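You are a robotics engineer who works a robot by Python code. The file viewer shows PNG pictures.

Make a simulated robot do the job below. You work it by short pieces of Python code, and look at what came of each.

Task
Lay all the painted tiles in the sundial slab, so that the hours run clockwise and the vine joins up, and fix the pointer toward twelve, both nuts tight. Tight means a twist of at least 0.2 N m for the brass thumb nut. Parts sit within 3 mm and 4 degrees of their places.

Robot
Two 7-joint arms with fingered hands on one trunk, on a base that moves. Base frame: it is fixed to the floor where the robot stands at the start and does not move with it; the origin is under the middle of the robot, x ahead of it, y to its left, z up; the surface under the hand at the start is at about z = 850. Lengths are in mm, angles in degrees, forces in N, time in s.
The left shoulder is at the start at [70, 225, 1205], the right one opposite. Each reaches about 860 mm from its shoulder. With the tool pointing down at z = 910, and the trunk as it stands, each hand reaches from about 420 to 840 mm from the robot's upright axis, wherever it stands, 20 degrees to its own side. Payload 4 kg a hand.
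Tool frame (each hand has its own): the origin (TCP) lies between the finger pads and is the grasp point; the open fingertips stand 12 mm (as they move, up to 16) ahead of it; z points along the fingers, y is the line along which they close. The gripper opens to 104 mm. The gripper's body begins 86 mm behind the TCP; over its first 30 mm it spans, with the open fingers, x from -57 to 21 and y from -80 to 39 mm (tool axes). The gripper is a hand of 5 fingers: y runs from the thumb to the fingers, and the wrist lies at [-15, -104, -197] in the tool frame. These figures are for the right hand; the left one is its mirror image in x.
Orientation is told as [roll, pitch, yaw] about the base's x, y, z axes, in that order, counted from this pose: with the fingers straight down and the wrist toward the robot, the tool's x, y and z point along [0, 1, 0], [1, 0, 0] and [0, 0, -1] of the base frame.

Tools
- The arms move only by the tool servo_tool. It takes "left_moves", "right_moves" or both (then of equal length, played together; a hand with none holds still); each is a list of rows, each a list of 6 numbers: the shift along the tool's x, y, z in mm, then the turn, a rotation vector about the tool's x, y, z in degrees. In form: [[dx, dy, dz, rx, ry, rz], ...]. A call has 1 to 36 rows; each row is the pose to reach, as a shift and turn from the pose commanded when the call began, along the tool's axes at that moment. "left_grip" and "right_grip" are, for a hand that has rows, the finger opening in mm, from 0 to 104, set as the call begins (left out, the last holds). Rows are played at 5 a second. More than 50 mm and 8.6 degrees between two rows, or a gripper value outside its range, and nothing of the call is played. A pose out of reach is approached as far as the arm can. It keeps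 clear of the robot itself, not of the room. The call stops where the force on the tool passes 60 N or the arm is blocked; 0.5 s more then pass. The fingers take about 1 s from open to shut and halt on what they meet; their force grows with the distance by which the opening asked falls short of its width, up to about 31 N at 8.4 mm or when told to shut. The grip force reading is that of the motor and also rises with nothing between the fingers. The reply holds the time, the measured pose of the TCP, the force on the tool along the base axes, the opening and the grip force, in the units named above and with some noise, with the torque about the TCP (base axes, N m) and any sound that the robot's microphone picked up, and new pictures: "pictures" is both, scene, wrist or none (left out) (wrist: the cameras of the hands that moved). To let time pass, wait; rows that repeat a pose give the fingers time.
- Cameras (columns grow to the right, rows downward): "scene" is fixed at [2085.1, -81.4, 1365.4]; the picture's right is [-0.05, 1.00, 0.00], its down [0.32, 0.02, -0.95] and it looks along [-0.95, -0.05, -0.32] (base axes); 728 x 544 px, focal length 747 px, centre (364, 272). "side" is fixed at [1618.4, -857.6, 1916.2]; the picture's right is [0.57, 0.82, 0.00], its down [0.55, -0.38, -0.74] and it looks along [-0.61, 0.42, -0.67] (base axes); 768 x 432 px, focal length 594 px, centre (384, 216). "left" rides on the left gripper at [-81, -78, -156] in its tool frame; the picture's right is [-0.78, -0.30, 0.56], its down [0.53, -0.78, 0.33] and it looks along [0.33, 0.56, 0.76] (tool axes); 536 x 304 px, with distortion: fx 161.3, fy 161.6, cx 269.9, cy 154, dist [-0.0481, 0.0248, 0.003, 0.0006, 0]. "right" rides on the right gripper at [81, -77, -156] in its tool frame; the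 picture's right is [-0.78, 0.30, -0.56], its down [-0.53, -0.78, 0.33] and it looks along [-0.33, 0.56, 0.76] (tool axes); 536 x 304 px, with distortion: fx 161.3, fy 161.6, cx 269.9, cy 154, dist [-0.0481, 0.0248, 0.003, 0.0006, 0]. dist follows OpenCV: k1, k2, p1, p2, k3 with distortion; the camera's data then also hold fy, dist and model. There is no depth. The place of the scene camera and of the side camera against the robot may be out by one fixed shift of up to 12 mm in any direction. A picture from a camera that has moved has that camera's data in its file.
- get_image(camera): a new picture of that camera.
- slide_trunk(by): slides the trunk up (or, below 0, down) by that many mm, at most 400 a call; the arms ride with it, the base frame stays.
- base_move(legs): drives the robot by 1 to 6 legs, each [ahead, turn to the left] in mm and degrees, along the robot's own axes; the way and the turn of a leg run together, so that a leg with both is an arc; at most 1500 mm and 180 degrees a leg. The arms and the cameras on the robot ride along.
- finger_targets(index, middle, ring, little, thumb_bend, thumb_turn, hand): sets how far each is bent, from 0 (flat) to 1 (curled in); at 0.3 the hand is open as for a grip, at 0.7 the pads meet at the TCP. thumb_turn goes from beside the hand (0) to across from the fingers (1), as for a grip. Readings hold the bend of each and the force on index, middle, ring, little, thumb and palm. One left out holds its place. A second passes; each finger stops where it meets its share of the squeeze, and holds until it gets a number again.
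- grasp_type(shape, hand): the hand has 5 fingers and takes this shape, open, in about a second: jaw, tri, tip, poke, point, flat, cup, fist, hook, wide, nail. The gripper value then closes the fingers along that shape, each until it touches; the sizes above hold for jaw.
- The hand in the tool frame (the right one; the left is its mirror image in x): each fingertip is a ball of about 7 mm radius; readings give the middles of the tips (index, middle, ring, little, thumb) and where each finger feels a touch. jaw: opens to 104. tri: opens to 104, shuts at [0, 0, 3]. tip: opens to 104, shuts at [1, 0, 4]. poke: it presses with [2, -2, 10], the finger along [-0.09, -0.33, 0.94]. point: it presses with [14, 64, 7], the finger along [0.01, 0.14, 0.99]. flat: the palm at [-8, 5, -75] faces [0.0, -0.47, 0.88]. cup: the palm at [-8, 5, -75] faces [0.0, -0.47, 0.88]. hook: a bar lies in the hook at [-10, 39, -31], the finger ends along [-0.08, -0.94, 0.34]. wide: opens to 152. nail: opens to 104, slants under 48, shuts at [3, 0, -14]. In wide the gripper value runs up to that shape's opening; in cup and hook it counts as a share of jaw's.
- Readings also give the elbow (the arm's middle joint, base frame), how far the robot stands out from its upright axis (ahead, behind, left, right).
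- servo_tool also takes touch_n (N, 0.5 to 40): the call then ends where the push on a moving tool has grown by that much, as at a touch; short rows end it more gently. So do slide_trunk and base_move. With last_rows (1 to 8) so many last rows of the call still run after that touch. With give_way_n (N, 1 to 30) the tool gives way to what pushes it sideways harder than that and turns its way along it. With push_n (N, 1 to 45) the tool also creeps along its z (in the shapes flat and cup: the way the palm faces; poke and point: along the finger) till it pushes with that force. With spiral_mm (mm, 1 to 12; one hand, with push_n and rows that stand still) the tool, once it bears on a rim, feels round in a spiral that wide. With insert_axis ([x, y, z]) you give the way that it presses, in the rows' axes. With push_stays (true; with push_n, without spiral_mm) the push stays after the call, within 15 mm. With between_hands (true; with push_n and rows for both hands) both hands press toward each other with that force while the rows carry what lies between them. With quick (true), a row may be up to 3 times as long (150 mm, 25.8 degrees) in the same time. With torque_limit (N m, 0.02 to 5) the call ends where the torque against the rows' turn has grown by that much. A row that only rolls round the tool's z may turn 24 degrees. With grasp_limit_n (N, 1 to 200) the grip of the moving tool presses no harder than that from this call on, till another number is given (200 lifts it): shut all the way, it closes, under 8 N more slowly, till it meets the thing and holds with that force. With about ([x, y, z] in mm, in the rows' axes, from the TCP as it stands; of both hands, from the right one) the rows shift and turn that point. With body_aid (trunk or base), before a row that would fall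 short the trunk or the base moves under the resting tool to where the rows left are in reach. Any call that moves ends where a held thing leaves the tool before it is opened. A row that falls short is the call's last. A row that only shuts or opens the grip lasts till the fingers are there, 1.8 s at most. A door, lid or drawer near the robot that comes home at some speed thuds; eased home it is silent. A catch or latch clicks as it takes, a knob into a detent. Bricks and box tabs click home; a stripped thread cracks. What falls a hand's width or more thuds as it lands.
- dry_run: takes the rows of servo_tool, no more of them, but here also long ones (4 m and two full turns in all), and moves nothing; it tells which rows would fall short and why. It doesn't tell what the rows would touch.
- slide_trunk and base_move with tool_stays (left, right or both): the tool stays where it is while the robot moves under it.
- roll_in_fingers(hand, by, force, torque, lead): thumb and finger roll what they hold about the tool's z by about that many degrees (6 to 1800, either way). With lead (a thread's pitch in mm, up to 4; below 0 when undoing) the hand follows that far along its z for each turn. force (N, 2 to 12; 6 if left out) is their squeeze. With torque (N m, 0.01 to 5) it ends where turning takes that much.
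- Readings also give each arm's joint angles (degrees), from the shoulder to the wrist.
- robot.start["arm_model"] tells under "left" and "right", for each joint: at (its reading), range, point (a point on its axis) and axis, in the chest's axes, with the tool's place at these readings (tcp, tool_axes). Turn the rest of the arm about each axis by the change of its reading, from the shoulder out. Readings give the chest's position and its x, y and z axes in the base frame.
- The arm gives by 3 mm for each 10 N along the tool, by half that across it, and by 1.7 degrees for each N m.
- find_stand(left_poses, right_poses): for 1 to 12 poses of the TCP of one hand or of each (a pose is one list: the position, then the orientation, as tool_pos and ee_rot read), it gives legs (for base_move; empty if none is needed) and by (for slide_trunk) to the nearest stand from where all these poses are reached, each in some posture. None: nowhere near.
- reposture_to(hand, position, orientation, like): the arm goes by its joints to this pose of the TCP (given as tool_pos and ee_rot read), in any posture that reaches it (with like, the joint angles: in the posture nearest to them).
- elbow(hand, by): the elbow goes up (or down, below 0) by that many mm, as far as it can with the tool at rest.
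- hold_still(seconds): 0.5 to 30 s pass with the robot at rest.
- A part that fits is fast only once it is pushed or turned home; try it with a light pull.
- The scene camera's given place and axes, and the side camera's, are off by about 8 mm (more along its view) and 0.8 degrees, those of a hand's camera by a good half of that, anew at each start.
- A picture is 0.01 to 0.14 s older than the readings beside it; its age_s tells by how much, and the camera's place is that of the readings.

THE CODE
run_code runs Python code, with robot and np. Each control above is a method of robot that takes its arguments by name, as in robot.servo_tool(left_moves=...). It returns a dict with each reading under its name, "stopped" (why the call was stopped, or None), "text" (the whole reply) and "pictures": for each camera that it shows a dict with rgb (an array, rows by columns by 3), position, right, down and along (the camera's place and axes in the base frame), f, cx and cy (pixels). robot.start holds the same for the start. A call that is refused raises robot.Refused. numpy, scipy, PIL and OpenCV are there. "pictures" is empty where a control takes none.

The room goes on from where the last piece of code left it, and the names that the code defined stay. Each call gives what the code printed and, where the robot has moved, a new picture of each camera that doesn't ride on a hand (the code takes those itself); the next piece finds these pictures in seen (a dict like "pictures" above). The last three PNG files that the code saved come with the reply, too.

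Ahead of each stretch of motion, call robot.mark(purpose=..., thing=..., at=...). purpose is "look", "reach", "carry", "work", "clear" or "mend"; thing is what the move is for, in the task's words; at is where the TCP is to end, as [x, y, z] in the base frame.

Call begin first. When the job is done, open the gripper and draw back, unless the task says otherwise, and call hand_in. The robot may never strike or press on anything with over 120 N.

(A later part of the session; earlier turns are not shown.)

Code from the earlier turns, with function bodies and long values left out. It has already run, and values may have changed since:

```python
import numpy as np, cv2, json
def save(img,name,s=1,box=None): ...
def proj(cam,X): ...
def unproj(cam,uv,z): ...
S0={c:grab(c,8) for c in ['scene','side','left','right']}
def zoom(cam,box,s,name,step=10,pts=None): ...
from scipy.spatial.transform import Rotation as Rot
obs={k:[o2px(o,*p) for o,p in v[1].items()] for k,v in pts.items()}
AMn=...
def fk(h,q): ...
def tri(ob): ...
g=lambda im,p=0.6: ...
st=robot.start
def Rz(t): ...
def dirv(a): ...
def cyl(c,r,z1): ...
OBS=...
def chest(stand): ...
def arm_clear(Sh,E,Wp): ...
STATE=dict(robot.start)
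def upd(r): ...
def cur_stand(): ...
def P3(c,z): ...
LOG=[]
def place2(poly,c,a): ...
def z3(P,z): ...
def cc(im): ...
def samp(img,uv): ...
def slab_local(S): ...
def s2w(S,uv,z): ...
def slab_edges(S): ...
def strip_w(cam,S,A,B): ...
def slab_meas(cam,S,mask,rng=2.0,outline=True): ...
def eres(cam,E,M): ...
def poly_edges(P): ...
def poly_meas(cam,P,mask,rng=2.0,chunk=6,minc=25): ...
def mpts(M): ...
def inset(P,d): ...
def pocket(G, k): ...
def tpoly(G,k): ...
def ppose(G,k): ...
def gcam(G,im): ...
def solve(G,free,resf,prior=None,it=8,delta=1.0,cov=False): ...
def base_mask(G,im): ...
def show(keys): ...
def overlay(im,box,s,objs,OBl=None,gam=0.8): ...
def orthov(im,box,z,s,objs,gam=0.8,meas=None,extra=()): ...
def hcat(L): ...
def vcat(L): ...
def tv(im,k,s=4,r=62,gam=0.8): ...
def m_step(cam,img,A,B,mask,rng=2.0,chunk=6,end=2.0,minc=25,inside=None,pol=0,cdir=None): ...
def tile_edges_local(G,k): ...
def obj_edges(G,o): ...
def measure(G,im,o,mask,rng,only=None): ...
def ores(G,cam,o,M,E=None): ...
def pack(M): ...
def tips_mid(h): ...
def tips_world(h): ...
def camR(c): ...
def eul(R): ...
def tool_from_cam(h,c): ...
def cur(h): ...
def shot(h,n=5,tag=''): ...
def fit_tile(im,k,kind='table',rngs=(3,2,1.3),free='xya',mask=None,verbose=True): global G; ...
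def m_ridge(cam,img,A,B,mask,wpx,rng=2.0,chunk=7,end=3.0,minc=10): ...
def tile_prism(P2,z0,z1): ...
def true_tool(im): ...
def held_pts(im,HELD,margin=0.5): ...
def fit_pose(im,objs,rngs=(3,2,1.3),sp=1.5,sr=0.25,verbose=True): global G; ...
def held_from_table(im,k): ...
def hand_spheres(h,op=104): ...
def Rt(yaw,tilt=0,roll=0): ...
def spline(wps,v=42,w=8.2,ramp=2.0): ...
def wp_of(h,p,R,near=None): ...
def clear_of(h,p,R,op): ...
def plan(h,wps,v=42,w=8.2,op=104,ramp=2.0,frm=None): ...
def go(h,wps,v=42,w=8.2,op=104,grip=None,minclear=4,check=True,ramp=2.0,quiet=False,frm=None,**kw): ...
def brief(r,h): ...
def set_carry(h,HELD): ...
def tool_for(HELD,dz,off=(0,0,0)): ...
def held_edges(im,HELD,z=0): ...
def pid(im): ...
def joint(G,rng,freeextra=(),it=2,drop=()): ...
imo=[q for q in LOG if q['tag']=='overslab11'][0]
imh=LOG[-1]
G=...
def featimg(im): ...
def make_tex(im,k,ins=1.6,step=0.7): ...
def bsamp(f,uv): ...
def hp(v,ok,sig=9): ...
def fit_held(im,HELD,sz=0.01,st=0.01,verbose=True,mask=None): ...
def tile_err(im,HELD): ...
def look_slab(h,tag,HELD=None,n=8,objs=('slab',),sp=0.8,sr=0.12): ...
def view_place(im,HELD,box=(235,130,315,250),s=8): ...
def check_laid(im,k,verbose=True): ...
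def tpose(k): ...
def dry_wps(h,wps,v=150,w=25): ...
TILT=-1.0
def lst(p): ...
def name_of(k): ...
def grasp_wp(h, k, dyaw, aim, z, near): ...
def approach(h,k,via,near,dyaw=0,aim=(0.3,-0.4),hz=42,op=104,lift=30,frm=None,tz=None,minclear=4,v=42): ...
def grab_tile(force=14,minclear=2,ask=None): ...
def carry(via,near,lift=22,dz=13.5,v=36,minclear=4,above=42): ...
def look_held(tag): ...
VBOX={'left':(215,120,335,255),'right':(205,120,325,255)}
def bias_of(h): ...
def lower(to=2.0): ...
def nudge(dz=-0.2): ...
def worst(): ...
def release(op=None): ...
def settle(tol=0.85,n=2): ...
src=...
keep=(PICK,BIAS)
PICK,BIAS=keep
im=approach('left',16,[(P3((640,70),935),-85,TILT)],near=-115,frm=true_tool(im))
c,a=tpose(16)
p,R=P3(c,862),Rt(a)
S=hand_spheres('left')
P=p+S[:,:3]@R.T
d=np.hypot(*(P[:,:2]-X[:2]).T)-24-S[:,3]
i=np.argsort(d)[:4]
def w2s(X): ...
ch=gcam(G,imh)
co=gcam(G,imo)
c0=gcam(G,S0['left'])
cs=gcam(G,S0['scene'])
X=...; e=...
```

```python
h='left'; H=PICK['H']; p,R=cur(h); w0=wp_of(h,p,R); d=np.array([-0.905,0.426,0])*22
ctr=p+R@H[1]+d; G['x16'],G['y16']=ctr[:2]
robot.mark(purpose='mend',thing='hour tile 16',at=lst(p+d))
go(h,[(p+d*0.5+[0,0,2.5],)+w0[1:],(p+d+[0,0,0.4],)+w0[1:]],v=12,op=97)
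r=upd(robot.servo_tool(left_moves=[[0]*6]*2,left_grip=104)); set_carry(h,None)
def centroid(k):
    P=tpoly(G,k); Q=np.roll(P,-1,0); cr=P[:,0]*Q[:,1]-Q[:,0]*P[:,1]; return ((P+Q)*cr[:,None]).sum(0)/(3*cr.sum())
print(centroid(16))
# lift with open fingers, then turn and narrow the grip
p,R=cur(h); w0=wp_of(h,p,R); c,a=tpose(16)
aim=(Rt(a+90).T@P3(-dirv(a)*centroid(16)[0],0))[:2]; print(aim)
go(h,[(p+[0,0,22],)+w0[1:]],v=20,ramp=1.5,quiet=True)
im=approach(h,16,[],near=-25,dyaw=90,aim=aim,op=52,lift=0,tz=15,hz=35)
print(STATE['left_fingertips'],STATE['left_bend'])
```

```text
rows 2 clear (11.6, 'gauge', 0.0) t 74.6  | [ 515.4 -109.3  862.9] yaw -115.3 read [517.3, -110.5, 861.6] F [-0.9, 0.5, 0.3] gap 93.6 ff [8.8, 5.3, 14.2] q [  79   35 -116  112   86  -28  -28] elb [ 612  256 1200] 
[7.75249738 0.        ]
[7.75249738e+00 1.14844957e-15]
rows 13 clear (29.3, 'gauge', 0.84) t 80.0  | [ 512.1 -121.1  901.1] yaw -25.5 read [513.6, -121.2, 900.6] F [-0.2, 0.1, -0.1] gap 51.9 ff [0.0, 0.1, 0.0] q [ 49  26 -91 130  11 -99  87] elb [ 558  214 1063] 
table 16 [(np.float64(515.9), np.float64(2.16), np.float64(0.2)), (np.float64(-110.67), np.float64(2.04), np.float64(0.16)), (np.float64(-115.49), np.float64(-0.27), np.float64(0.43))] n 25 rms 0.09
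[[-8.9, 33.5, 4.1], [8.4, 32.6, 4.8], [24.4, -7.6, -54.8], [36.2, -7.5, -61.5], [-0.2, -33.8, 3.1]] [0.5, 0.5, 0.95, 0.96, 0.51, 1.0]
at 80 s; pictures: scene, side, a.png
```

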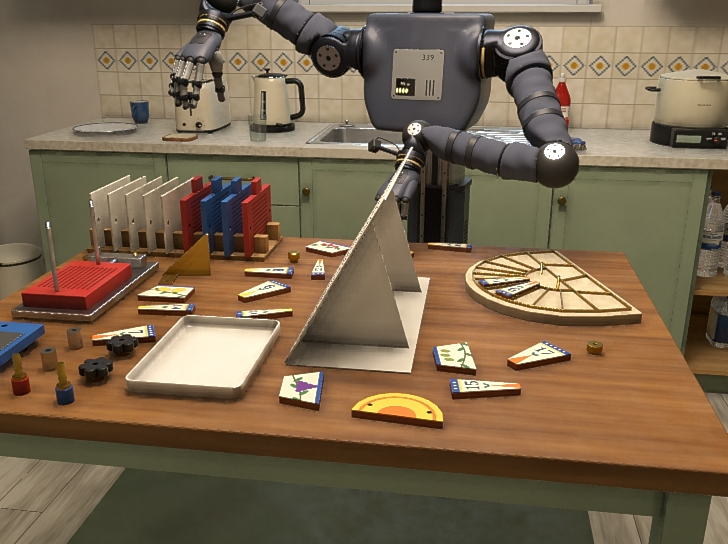

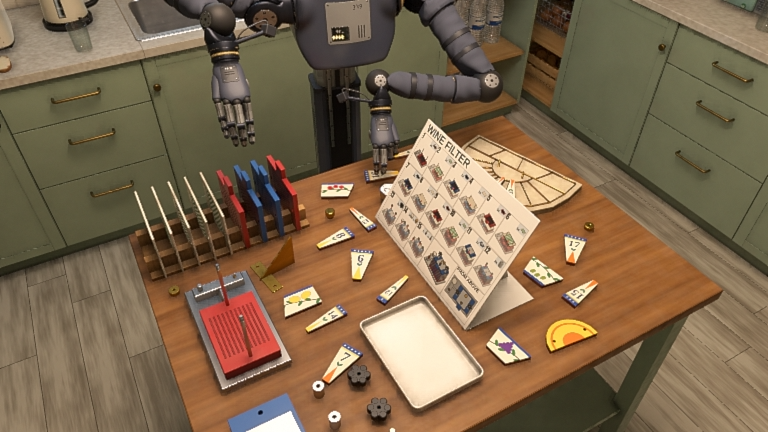

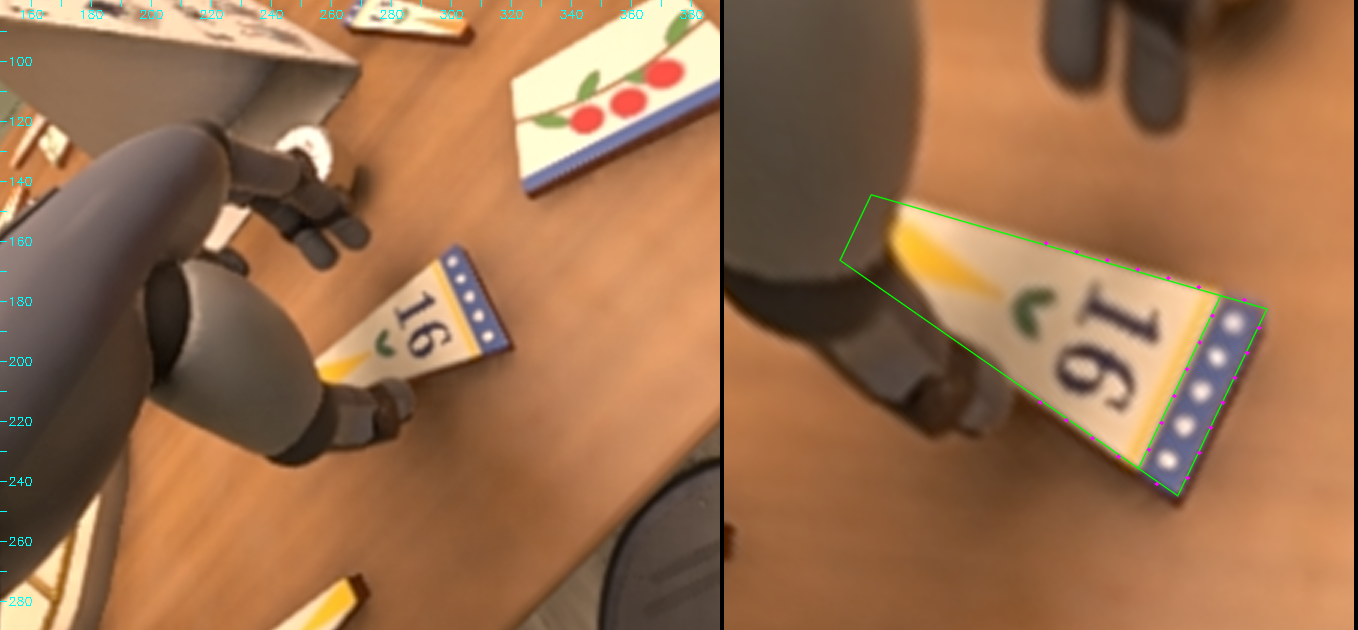

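```python
keep=(G['x16'],G['y16'],G['a16']); G['x16'],G['y16'],G['a16']=536.3,-118.24,-115.22
make_tex([q for q in LOG if q['tag']=='hover16'][0],16); G['x16'],G['y16'],G['a16']=keep
PICK['tz']=12.3
H=grab_tile(ask=20)
zoom(g(PICK['imc']['rgb'],0.8),(215,120,335,255),5,'a.png')
print(STATE['left_fingertips'])
```

```text
rows 10 clear (15.4, 'gauge', 0.67) t 82.6 stopped in row 10 (left hand): the force on the tool changed by as much as was asked; the  | [ 512.1 -117.   863. ] yaw -25.8 read [513.3, -117.6, 863.3] F [0.1, -0.4, -0.2] gap 52.0 ff [0.0, 0.0, 0.3] q [ 46  27 -93 126   6 -94  87] elb [ 546  229 1049] 
t 84.1  | [ 512. -117.  863.] yaw -25.8 read [513.3, -117.7, 863.3] F [-0.3, -0.4, -0.2] gap 31.3 ff [7.2, 4.8, 11.8] q [ 46  27 -93 126   6 -94  87] elb [ 546  229 1049] 
[[-8.8, 18.5, 3.0], [8.5, 16.1, 3.1], None, None, [-0.8, -19.4, 3.1]]
z by pose 1.67 held fit closed16 dx dy dz da dpitch droll [-0.45 -1.34 -0.   -2.16 -0.   -0.  ] ncc 0.949 n 3108
held fit closed16 dx dy dz da dpitch droll [-0.09  0.11 -0.24  0.01 -0.   -0.  ] ncc 0.948 n 3118
in tool [ 7.91 -0.55  2.43]
[[-9.1, 23.3, 4.2], [8.6, 21.4, 4.2], [23.9, -6.6, -61.7], [35.4, -7.8, -68.0], [0.0, -24.0, 3.0]]
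at 84 s; pictures: scene, side, a.png
```

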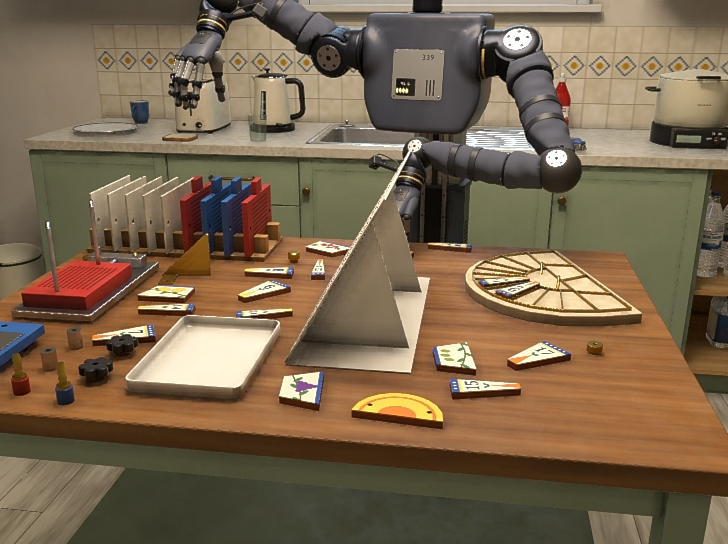

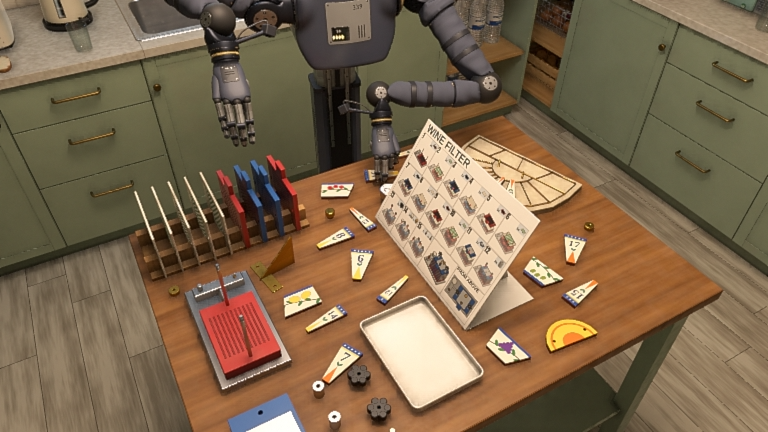

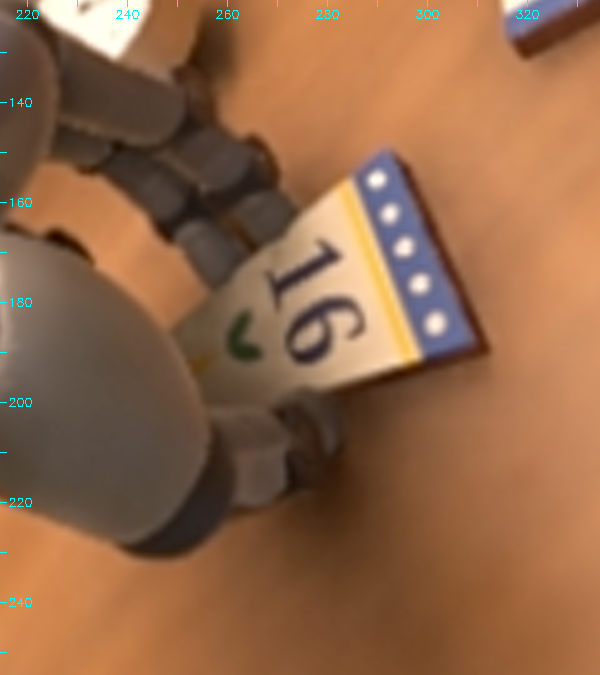

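```python
def look_held(tag):
    h,k=PICK['h'],PICK['k']; im=look_slab(h,tag,PICK['H']); H=fit_held(im,PICK['H'],verbose=False); 
    if tag.startswith('hover'):
        H2=fit_held(im,H,sz=0.5,st=1.5)
        d=np.degrees(np.linalg.norm(Rot.from_matrix(H[2].T@H2[2]).as_rotvec()))
        if d>1.2 or abs(H2[1][2]-H[1][2])>0.6: print('   tile tilted in hand by %.1f'%d); H=H2
    PICK['H']=H; PICK['im']=im; e=tile_err(im,H); PICK['e']=e; print('   err',e)
    save(view_place(im,PICK['H'],VBOX[h],6),'b.png'); return e
PICK['op']=46
carry([(P3((560,10),930),-35,TILT)],near=-46)
lower(); print(worst())
```

```text
rows 12 clear (12.8, 'stud2', 0.91) t 86.9  | [631.9 130.1 896.7] yaw -44.0 read [632.1, 130.2, 895.9] F [0.1, -0.7, -0.9] gap 29.9 ff [7.0, 5.0, 12.2] q [ 51  84 -86 128  37 -33  42] elb [ 441  465 1228] 
pose fit hoverP16 n 66 rms 0.15 tool [631.4 129.5 896.6] [  0.1   -0.92 -43.83] shift [-0.5 -0.7 -0.1] sd [0.36 0.34 0.27 0.08 0.08 0.09]
held fit hoverP16 dx dy dz da dpitch droll [-0.42  0.33 -0.56  0.58  1.33 -0.92] ncc 0.956 n 3578
   tile tilted in hand by 1.7
   err (array([ 5.55, -1.4 , 14.31]), array([-0.36,  1.17, -1.  ]))
rows 8 clear (7.2, 'stud2', 0.33) t 89.2 stopped in row 8 (left hand): the force on the tool changed by as much as was asked; the c | [636.8 132.8 886.8] yaw -43.8 read [636.7, 132.6, 886.1] F [0.4, -0.5, 0.2] gap 28.8 ff [8.0, 6.4, 13.1] q [ 50  83 -87 125  37 -29  41] elb [ 445  467 1227] 
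pose fit touchP16 n 68 rms 0.12 tool [636.3 132.  887.2] [ -1.24  -1.9  -43.71] shift [-0.6 -0.8  0.4] sd [0.35 0.32 0.25 0.08 0.08 0.09]
   err (array([ 0.43, -0.29,  4.89]), array([-0.44, -0.12,  0.03]))
0.8673909424130812
at 89 s; pictures: scene, side, b.png
```

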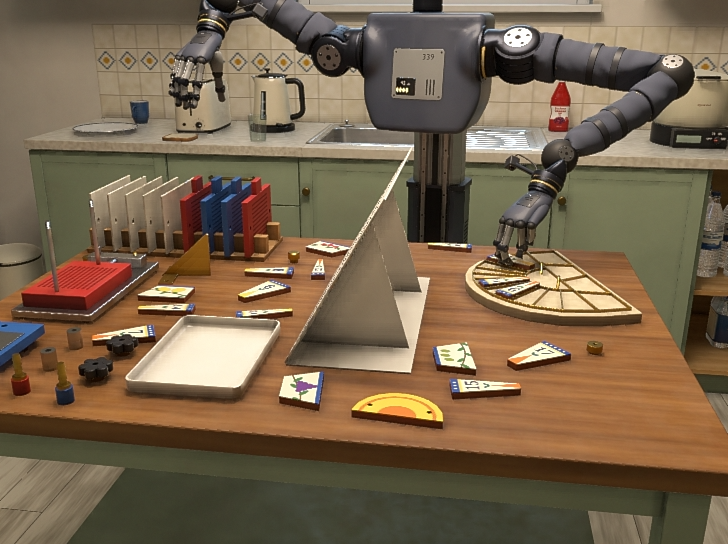

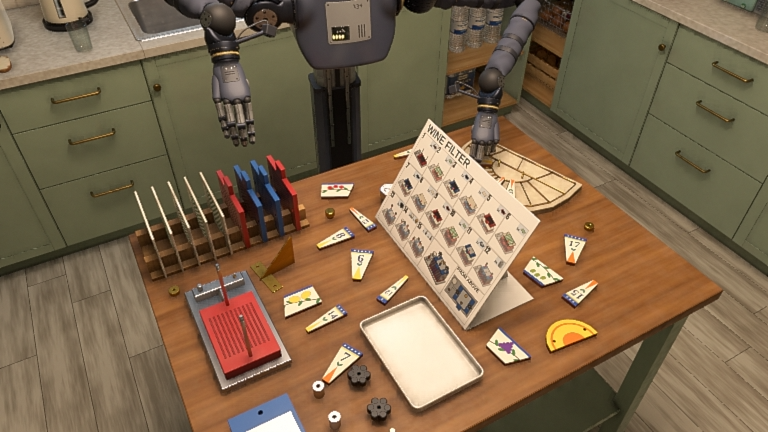

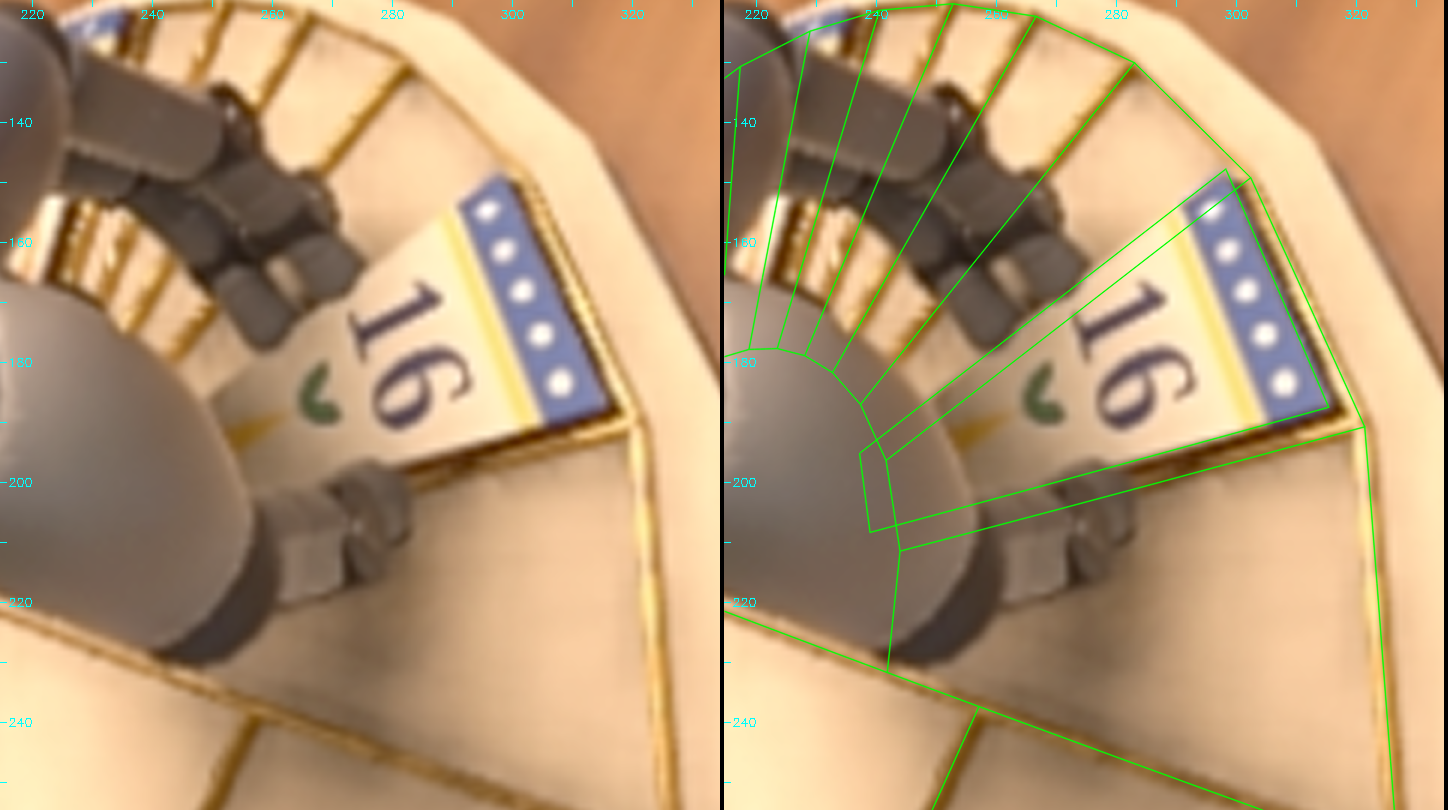

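```python
im=release(op=52)
```

```text
t 90.8  | [637.  132.7 886.6] yaw -43.7 read [636.8, 132.5, 886.0] F [0.8, 0.4, 0.9] gap 51.3 ff [0.0, 0.1, 0.1] q [ 50  83 -87 125  37 -29  41] elb [ 445  467 1227] 
pose fit rel16 n 66 rms 0.12 tool [636.4 131.9 887.1] [ -1.26  -1.86 -43.69] shift [-0.6 -0.7  0.4] sd [0.35 0.32 0.25 0.08 0.08 0.09]
held fit rel16 dx dy dz da dpitch droll [ 0.   -0.13  1.49  0.14  0.04  0.25] ncc 0.960 n 4004
laid 16 (array([ 0.  , -0.13,  1.49]), array([0.14, 0.04, 0.25]))
at 91 s; pictures: scene, side, c.png
```

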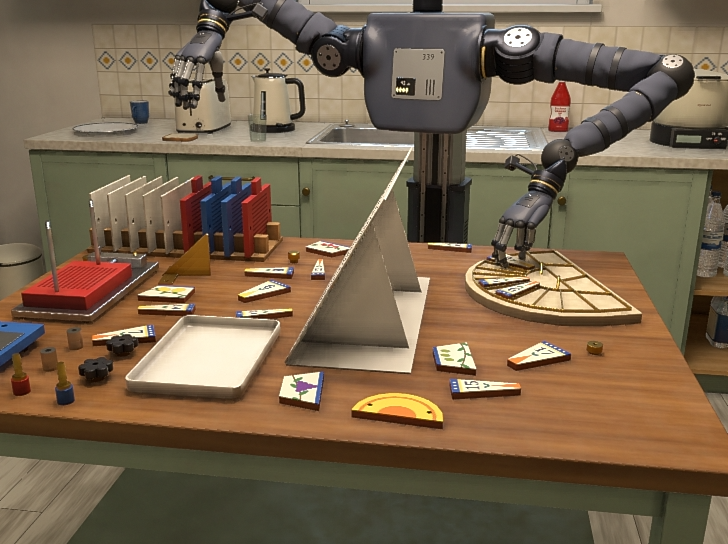

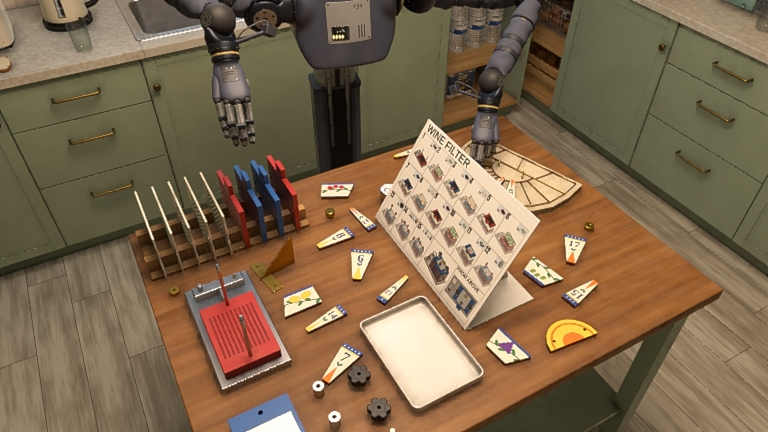

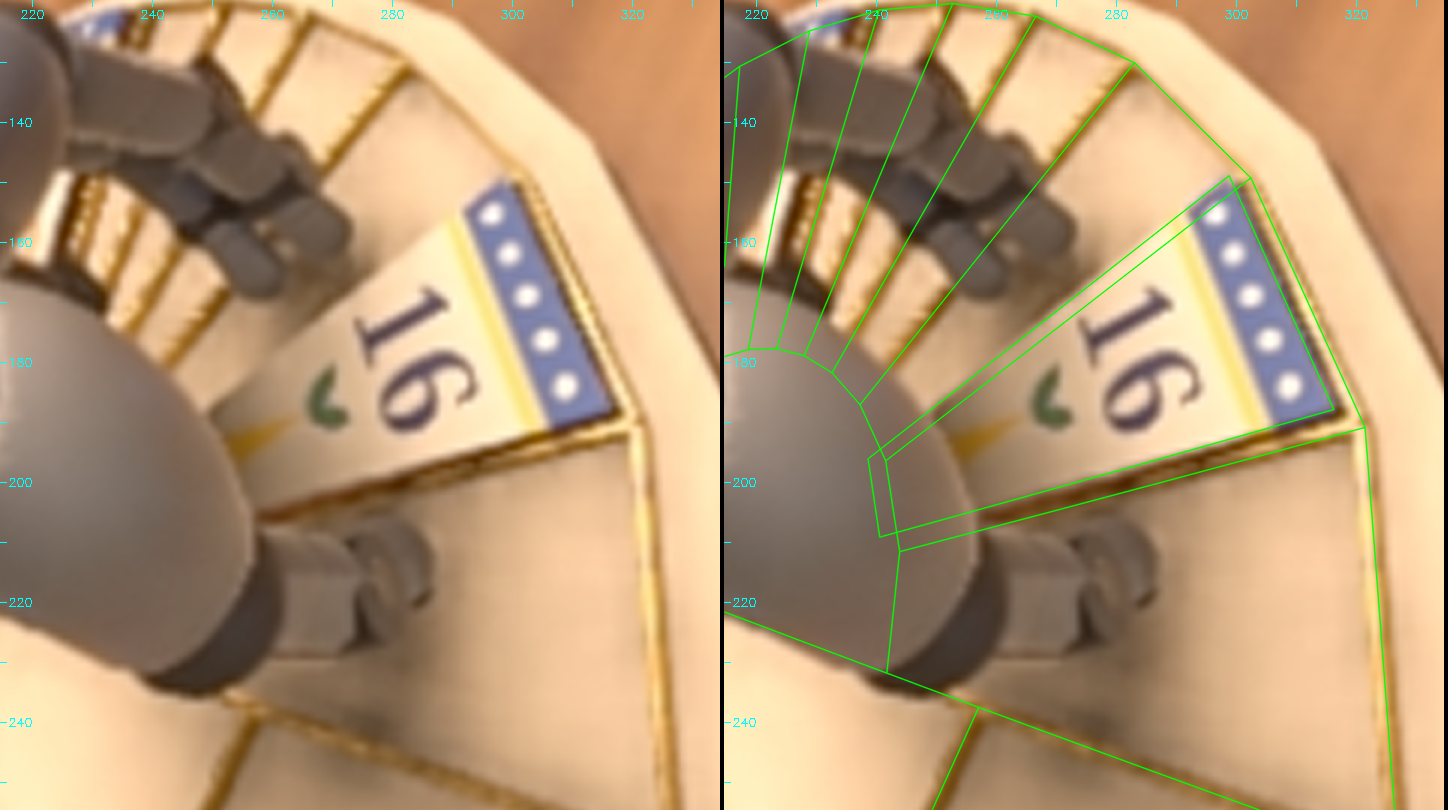

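```python
p,R=cur(h); c,a=tpose(10); c2,a2=ppose(G,10)
for via in [((610,70),20),((640,60),10),((590,60),35)]:
    out=[(p+[0,0,30],-44,TILT),(P3(via[0],925),via[1],TILT),(P3(c,905),a,TILT),(P3(c,862),a,TILT)]
    back=[(P3(c,890),a,TILT),(P3(via[0],925),via[1],TILT),(P3(c2,920),a2,TILT),(P3(c2,884),a2,TILT)]
    print(via,dry_wps(h,out+back,v=60,w=12))
```

```text
((610, 70), 20) (26, (27.1, 'stud2', 0.0), 'left hand would fall short: row 10, 11, 12, 13, 14, 15, 16 (row 10: joint 6, 7 at its end (1 is at the shoulder); short by 33.0 mm and 12.0 degrees; another posture of the arm reaches the last pose; with body_aid the robot looks f')
((640, 60), 10) (26, (27.1, 'stud2', 0.0), 'left hand would fall short: row 10, 11, 12, 13, 14, 15, 16 (row 10: joint 6, 7 at its end (1 is at the shoulder); short by 31.0 mm and 10.0 degrees; another posture of the arm reaches the last pose; with body_aid the robot looks f')
((590, 60), 35) (26, (27.1, 'stud2', 0.0), 'left hand would fall short: row 10, 11, 12, 13, 14, 15 (row 10: joint 6, 7 at its end (1 is at the shoulder); short by 32.0 mm and 11.0 degrees; another posture of the arm reaches the last pose; with body_aid the robot looks for a')
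at 91 s; pictures: scene, side
```

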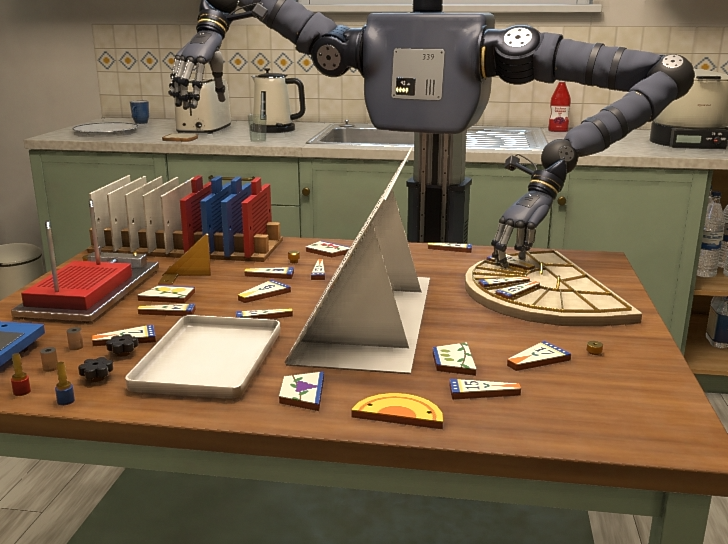

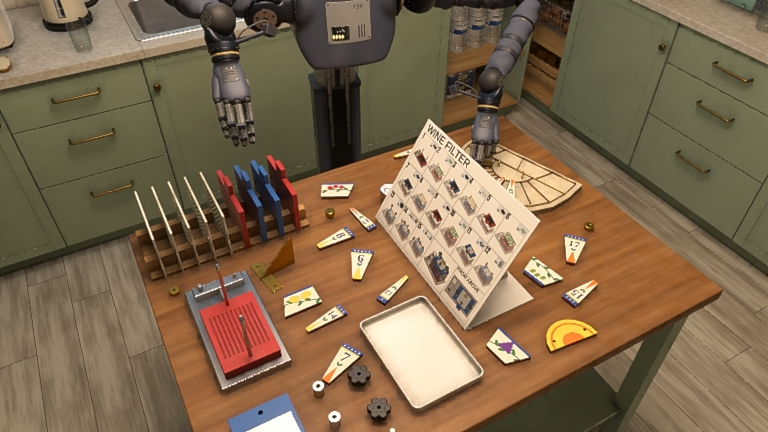

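```python
def sim_arm(h,q,poses,stand,wts=None,kc=0.0,qc=None):
    c,Rb=chest(stand); m=AMn[h]; lo,hi=m['rng'][:,0]+2,m['rng'][:,1]-2; q=np.array(q,float); out=[]; Wi=np.ones(7) if wts is None else 1/np.array(wts,float)
    for p,R in poses:
        pl=Rb.T@(p-c); Rl=Rb.T@R
        for it in range(12):
            t,Rc,Ps,As=fk(h,q); e=np.concatenate([pl-t,200*Rot.from_matrix(Rl@Rc.T).as_rotvec()]); n=np.linalg.norm(e)
            if n<0.3 and it>0: break
            J=np.concatenate([np.cross(As,t-Ps).T,200*As.T]); free=np.ones(7)
            for k in range(3):
                Wf=Wi*free; Jp=(J*Wf).T@np.linalg.inv((J*Wf)@J.T+9*np.eye(6)); dq=np.degrees(Jp@e)
                if kc and it==0: z=kc*Wf*((m['rng'].mean(1) if qc is None else qc)-q); dq=dq+z-Jp@(J@z)
                bad=((q<=lo+1e-6)&(dq<0))|((q>=hi-1e-6)&(dq>0))
                if not bad.any(): break
                free=free*~bad
            q=np.clip(q+dq,lo,hi)
        out.append((q.copy(),c+Rb@Ps[1],c+Rb@Ps[3],c+Rb@Ps[5],n))
    return out
def dense(wps,v=15,w=4): return [(s[:3],Rt(*s[3:])) for s in spline(wps,v,w,1)]
A_=cur_stand(); Z_=(-1,-2,0,1205.6)
tests=[(Z_,st['left_joint angles'],[(P3((596,111),1106),0),(P3((520,270),990),-75),(P3((494,320),907),-98.7)],[38.7,48.9,-26.4,83.4,93.2,-99.0,-79.3]),
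(A_,[41,47,-27,79,93,-102,-84],[(P3((737,132),967),-119.7,-1),(P3((753,103),925),-72,-1),(P3((752,103),894),-72,-1)],[21,48,-20,92,77,-68,-42]),
(A_,[21,48,-21,92,76,-67,-42],[(P3((752,104),885),-71.3,-1),(P3((752,104),915),-71.3,-1),(P3((590,50),935),-85,-1),(P3((457,-100),905),-95.8,-1)],[14,30,-47,132,44,-78,-14]),
(A_,[68,39,-112,126,36,-39,28],[(P3((460,-103),862),-95.8,-1),(P3((460,-103),884),-95.8,-1),(P3((580,30),935),-80,-1),(P3((794,126),920),-48.8,-1),(P3((794,126),891),-48.8,-1)],[87,64,-118,92,91,-22,-5]),
(A_,[86,64,-117,92,92,-22,-7],[(P3((793,129),885),-48.8,-1),(P3((793,129),915),-48.8,-1),(P3((640,70),935),-85,-1),(P3((534,-115),904),-115.3,-1)],[83,37,-113,113,94,-33,-31]),
(A_,[79,35,-116,112,86,-28,-28],[(P3((515,-109),863),-115.3,-1),(P3((515,-109),885),-115.3,-1),(P3((512,-121),901),-25.5,-1)],[49,26,-91,130,11,-99,87]),
(A_,[46,27,-93,126,6,-94,87],[(P3((512,-117),863),-25.8,-1),(P3((512,-117),885),-25.8,-1),(P3((560,10),930),-35,-1),(P3((632,130),922),-44,-1),(P3((632,130),896),-44,-1)],[51,84,-86,128,37,-33,42])]
for wts,kc in [(None,0),([2,2,2,2,1,1,1],0),([4,4,4,4,1,1,1],0),([1,1,1,1,2,2,2],0)]:
    print(wts,kc,[np.round(sim_arm('left',q0,dense(w),s,wts,kc)[-1][0]-q1).astype(int)[[0,2,5]].tolist() for s,q0,w,q1 in tests])
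```

```text
None 0 [[-1, 4, -2], [0, -1, 0], [-1, 0, -1], [0, 0, 1], [1, -1, 1], [0, 0, 0], [-9, 9, 0]]
[2, 2, 2, 2, 1, 1, 1] 0 [[0, 1, -1], [2, -5, 3], [-2, 1, -2], [-4, 5, -1], [1, -1, 1], [9, -9, 2], [-5, 4, 0]]
[4, 4, 4, 4, 1, 1, 1] 0 [[1, -1, 1], [3, -7, 5], [-3, 2, -3], [-6, 8, -2], [0, -1, 1], [16, -15, 4], [-2, 2, 0]]
[1, 1, 1, 1, 2, 2, 2] 0 [[-2, 5, -4], [-2, 4, -3], [0, -1, 0], [6, -9, 4], [1, -2, 2], [-11, 10, -2], [-5, 4, 0]]
at 91 s; pictures: none, as the robot has not moved
```

```python
def arm_report(out):
    mm=min((min(np.minimum(o[0]-AMn[SH[0]]['rng'][:,0],AMn[SH[0]]['rng'][:,1]-o[0])),int(np.argmin(np.minimum(o[0]-AMn[SH[0]]['rng'][:,0],AMn[SH[0]]['rng'][:,1]-o[0])))+1) for o in out)
    ac=min(arm_clear(o[1],o[2],o[3]) for o in out); ez=min(o[2][2] for o in out); err=max(o[4] for o in out)
    return f'margin {mm[0]:.0f}(J{mm[1]}) armclear {ac[0]:.0f} {ac[1]} elbowz {ez:.0f} err {err:.0f} q {np.round(out[-1][0]).astype(int).tolist()}'
SH=['left']
def sim_path(h,q,stand,wps,op=104):
    SH[0]=h; P=dense(wps); out=sim_arm(h,q,P,stand); hc=min(clear_of(h,p,R,op) for p,R in P)
    return out[-1][0],arm_report(out)+f' hand {hc[0]:.0f} {hc[1]}'
p,R=cur(h); w0=wp_of(h,p,R); c,a=tpose('cherry'); a-=180; c2,a2=ppose(G,'cherry'); a2-=180
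q,t=sim_path(h,STATE['left_joint angles'],cur_stand(),[w0,(p+[0,0,30],)+w0[1:],(P3((530,-40),935),-38),(P3(c,905),a),(P3(c,864),a)],68); print(t)
q,t=sim_path(h,q,cur_stand(),[(P3(c,864),a),(P3(c,886),a),(P3((520,-30),930),-55),(P3(c2,925),a2),(P3(c2,887),a2)],60); print(t)
print(centroid('cherry'),tpoly(G,'cherry'))
im=approach(h,'cherry',[(P3((530,-40),935),-38,TILT)],near=-32,dyaw=180,aim=(0,-0.3),op=70,tz=12.0,frm=true_tool(PICK['im']))
```

```text
margin 2(J4) armclear 131 card elbowz 972 err 10 q [27, 1, -71, 104, -6, -91, 57] hand 27 cap
margin 2(J4) armclear 132 card elbowz 974 err 7 q [1, 97, -43, 117, 123, -23, -70] hand 29 stud2
[ 0.94532366 -0.09716533] [[-28.2700819  -32.95443639]
 [ 28.2700819  -49.51773761]
 [ 28.2700819   41.31868657]
 [-28.2700819   41.31868657]]
Traceback (most recent call last):
  File "code54", line 14, in <module>
    im=approach(h,'cherry',[(P3((530,-40),935),-38,TILT)],near=-32,dyaw=180,aim=(0,-0.3),op=70,tz=12.0,frm=true_tool(PICK['im']))
  File "code35", line 46, in go
    if 'every row is in reach' not in d['text']: raise Exception(d['text'])
                                                 ^^^^^^^^^^^^^^^^^^^^^^^^^^
Exception: left hand would fall short: row 6 (row 6: joint 4 at its end (1 is at the shoulder); short by 20.0 mm and 1.0 degrees; another posture of the arm reaches the last pose; with body_aid the robot looks for a place from which the rows are in reach)
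left fingertips at the last pose, as now bent (base frame): [[526.0, -280.0, 901.0], [535.0, -265.0, 901.0], [509.0, -230.0, 960.0], [514.0, -220.0, 967.0], [474.0, -237.0, 901.0]]
at 91 s; pictures: scene, side
```

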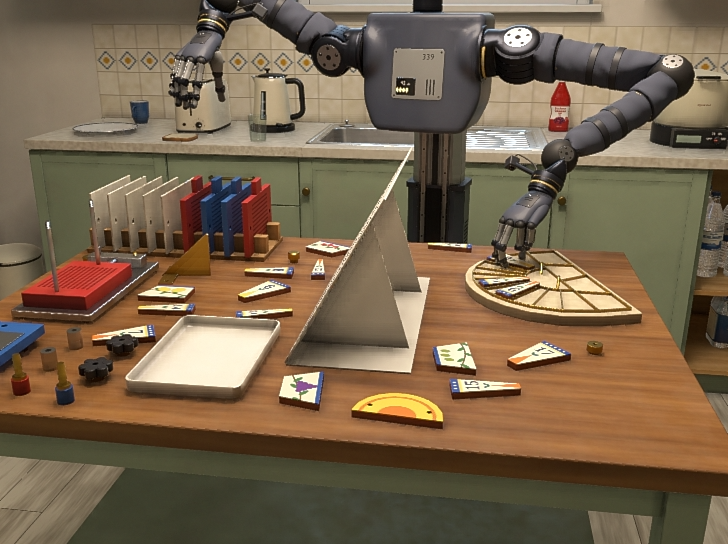

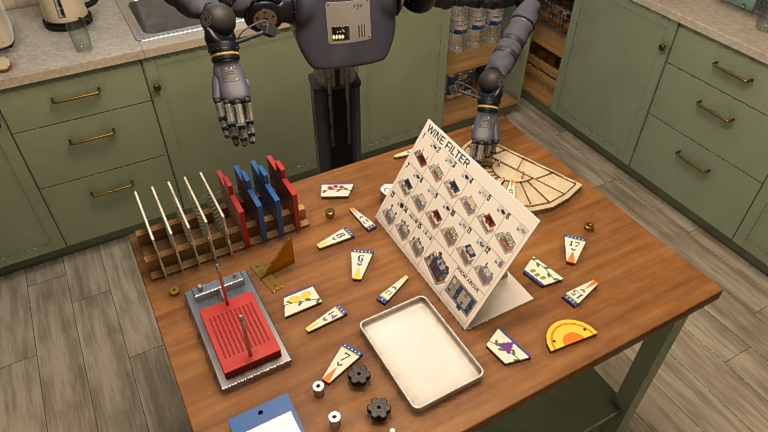

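```python
for via,via2 in [(((575,-10),-65),((570,20),-70)),(((570,-40),-75),((570,0),-80))]:
    q,t=sim_path(h,STATE['left_joint angles'],cur_stand(),[w0,(p+[0,0,28],)+w0[1:],(P3(via[0],918),via[1]),(P3(c,905),a),(P3(c,864),a)],68); print(t)
    q,t=sim_path(h,q,cur_stand(),[(P3(c,864),a),(P3(c,886),a),(P3(via2[0],915),via2[1]),(P3(c2,920),a2),(P3(c2,887),a2)],60); print(t)
im=approach(h,'cherry',[(P3((575,-10),918),-65,TILT)],near=-32,dyaw=180,aim=(0,-0.3),op=70,tz=12.0,lift=28,frm=true_tool(PICK['im']))
```

```text
margin 12(J4) armclear 90 card elbowz 1033 err 0 q [45, 5, -88, 104, 10, -91, 78] hand 21 gauge
margin 11(J4) armclear 92 card elbowz 1036 err 0 q [60, 95, -98, 117, 113, -29, -63] hand 14 gauge
margin 14(J4) armclear 71 card elbowz 1031 err 0 q [45, 5, -88, 104, 9, -91, 77] hand 21 gauge
margin 15(J4) armclear 73 card elbowz 1034 err 0 q [61, 95, -99, 117, 113, -29, -63] hand 14 gauge
rows 13 clear (19.4, 'gauge', 0.71) t 93.8  | [ 504.7 -256.5  905.9] yaw -32.5 read [504.9, -257.2, 904.8] F [0.1, 0.0, -0.2] gap 70.0 ff [0.0, 0.0, 0.0] q [ 47   4 -84 108  12 -96  75] elb [ 532   97 1037] 
table cherry [(np.float64(504.09), np.float64(1.87), np.float64(0.13)), (np.float64(-254.45), np.float64(1.04), np.float64(0.13)), (np.float64(147.48), np.float64(-0.24), np.float64(0.29))] n 30 rms 0.08
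at 94 s; pictures: scene, side, a.png
```

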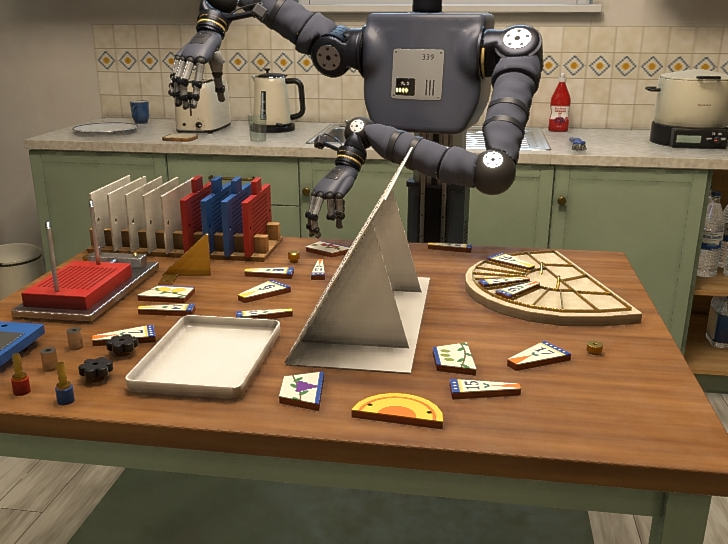

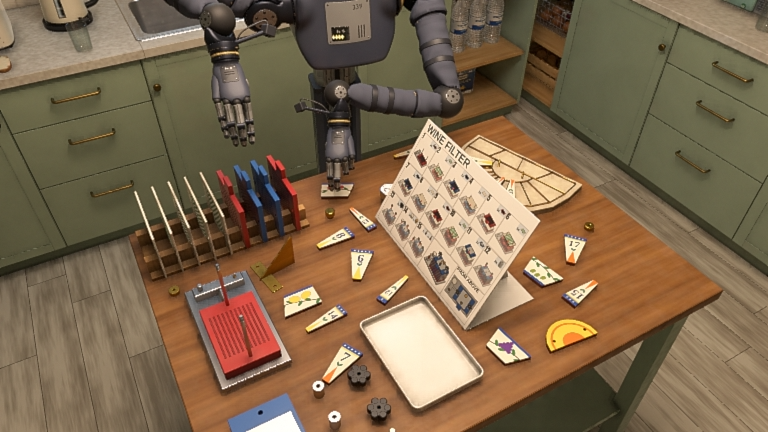

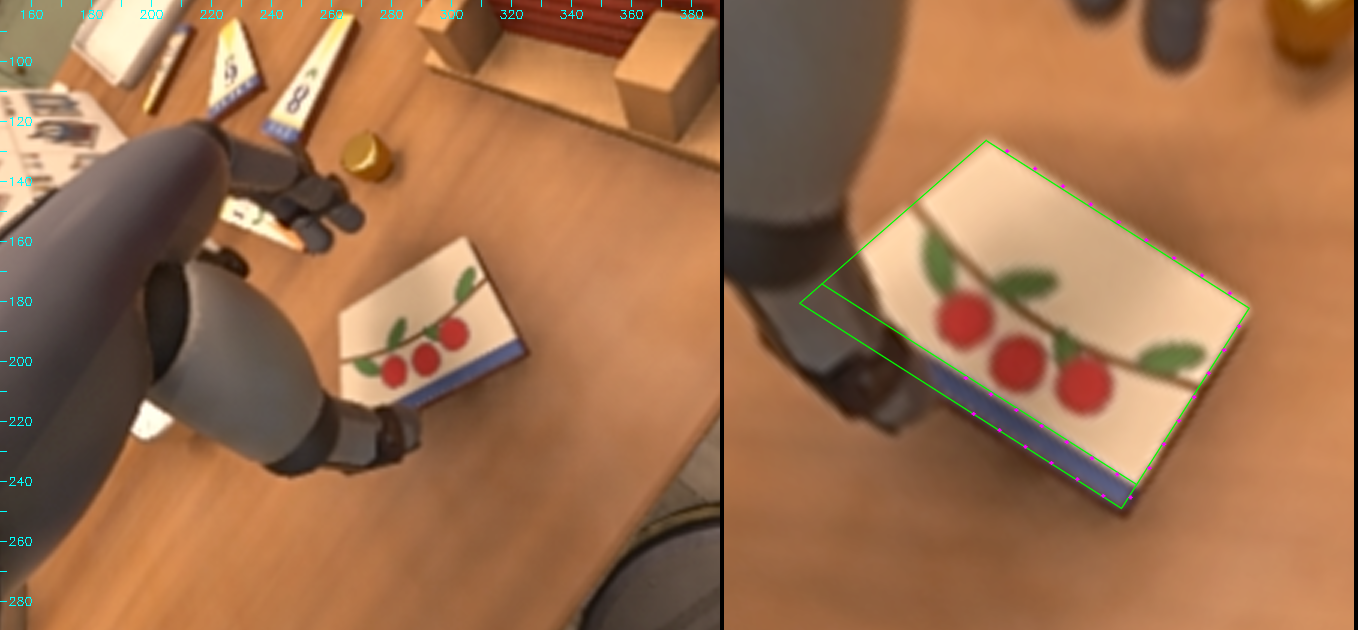

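```python
s=4; U,V=np.meshgrid(np.arange(170,-170,-1/s),np.arange(5,-65,-1/s)); out=np.zeros(U.shape+(3,),np.uint8)
Wp=s2w(G,np.stack([U,V],-1),0)[...,:2]
for k,imk in [('lemon',S0['side']),('grape',S0['side']),('olive',S0['side']),('cherry',PICK['im'])]:
    c,a=ppose(G,k); L=(Wp-c)@Rz(np.radians(a))[:2,:2]; P=tpoly(G,k); t=np.roll(P,-1,0)-P; d=L[:,:,None]-P; ok=((t[:,0]*d[...,1]-t[:,1]*d[...,0])>=0).all(-1)
    X=z3(place2(L.reshape(-1,2),*tpose(k)),G['zt']+G['th']).reshape(U.shape+(3,)); uv=proj(gcam(G,imk),X).astype(np.float32)
    out[ok]=cv2.remap(imk['rgb'],uv[...,0],uv[...,1],cv2.INTER_CUBIC)[ok]
save(out,'a.png')
```

```text
at 94 s; pictures: a.png
```

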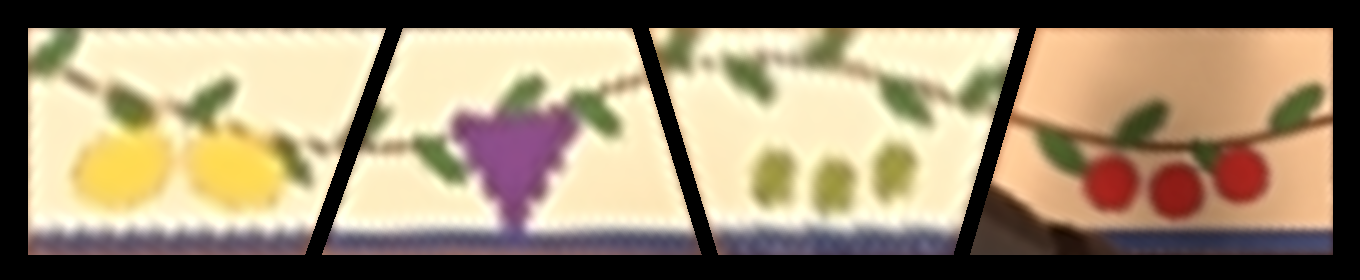

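```python
grab_tile()
carry([(P3((568,10),920),-72,TILT)],near=-77,lift=25)
lower(); settle()
```

```text
rows 11 clear (25.7, 'cap', 0.71) t 96.5 stopped in row 11 (left hand): the force on the tool changed by as much as was asked; the  | [ 501.3 -253.3  862.4] yaw -32.2 read [502.9, -254.7, 863.1] F [0.2, -0.2, 0.4] gap 70.1 ff [0.1, 0.3, 0.3] q [ 44   5 -88 104   8 -90  77] elb [ 523  110 1028] 
t 97.8  | [ 501.2 -253.3  862.6] yaw -32.2 read [502.8, -254.7, 863.3] F [1.1, 0.1, 0.9] gap 50.4 ff [6.2, 7.0, 14.8] q [ 44   5 -88 104   8 -90  77] elb [ 524  108 1029] 
[[-7.9, 28.2, 3.9], [8.5, 26.9, 4.5], None, None, [0.5, -29.9, 3.1]]
z by pose 1.24 held fit closedcherry dx dy dz da dpitch droll [ 4.31  0.58 -0.    1.53 -0.   -0.  ] ncc 0.982 n 5020
held fit closedcherry dx dy dz da dpitch droll [-0.01  0.   -0.01 -0.   -0.   -0.  ] ncc 0.984 n 5067
in tool [ 0.02 -1.31  1.82]
rows 18 clear (15.3, 'gauge', 0.22) t 101.9  | [595.  213.6 893.4] yaw -78.6 read [596.8, 214.1, 895.4] F [0.1, 0.0, -1.3] gap 49.6 ff [5.9, 7.0, 12.9] q [ 55  95 -92 116 118 -30 -68] elb [ 393  486 1268] 
pose fit hoverPcherry n 40 rms 0.11 tool [594.4 213.5 893.7] [ 3.000e-02 -1.110e+00 -7.851e+01] shift [-0.6 -0.1  0.3] sd [0.44 0.4  0.44 0.09 0.1  0.08]
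held fit hoverPcherry dx dy dz da dpitch droll [-0.02 -0.01 -0.1  -0.1  -0.54  0.29] ncc 0.984 n 5126
   err (array([ 0.28, -1.55, 12.58]), array([-1.22,  0.38, -0.1 ]))
rows 5 clear (27.8, 'stud2', 0.0) t 103.4  | [593.8 211.8 884.3] yaw -77.4 read [595.5, 212.5, 883.5] F [-0.4, 0.9, 1.0] gap 49.6 ff [6.3, 6.8, 14.0] q [ 54  94 -93 116 116 -29 -66] elb [ 398  483 1264] 
pose fit touchPcherry n 36 rms 0.10 tool [593.4 212.3 884.6] [ -0.22  -0.71 -77.35] shift [-0.4  0.5  0.3] sd [0.43 0.39 0.43 0.1  0.1  0.09]
   err (array([-0.57, -0.14,  3.45]), array([ 0.15, -0.02,  0.14]))
   worst edge 0.68
at 103 s; pictures: scene, side, b.png
```

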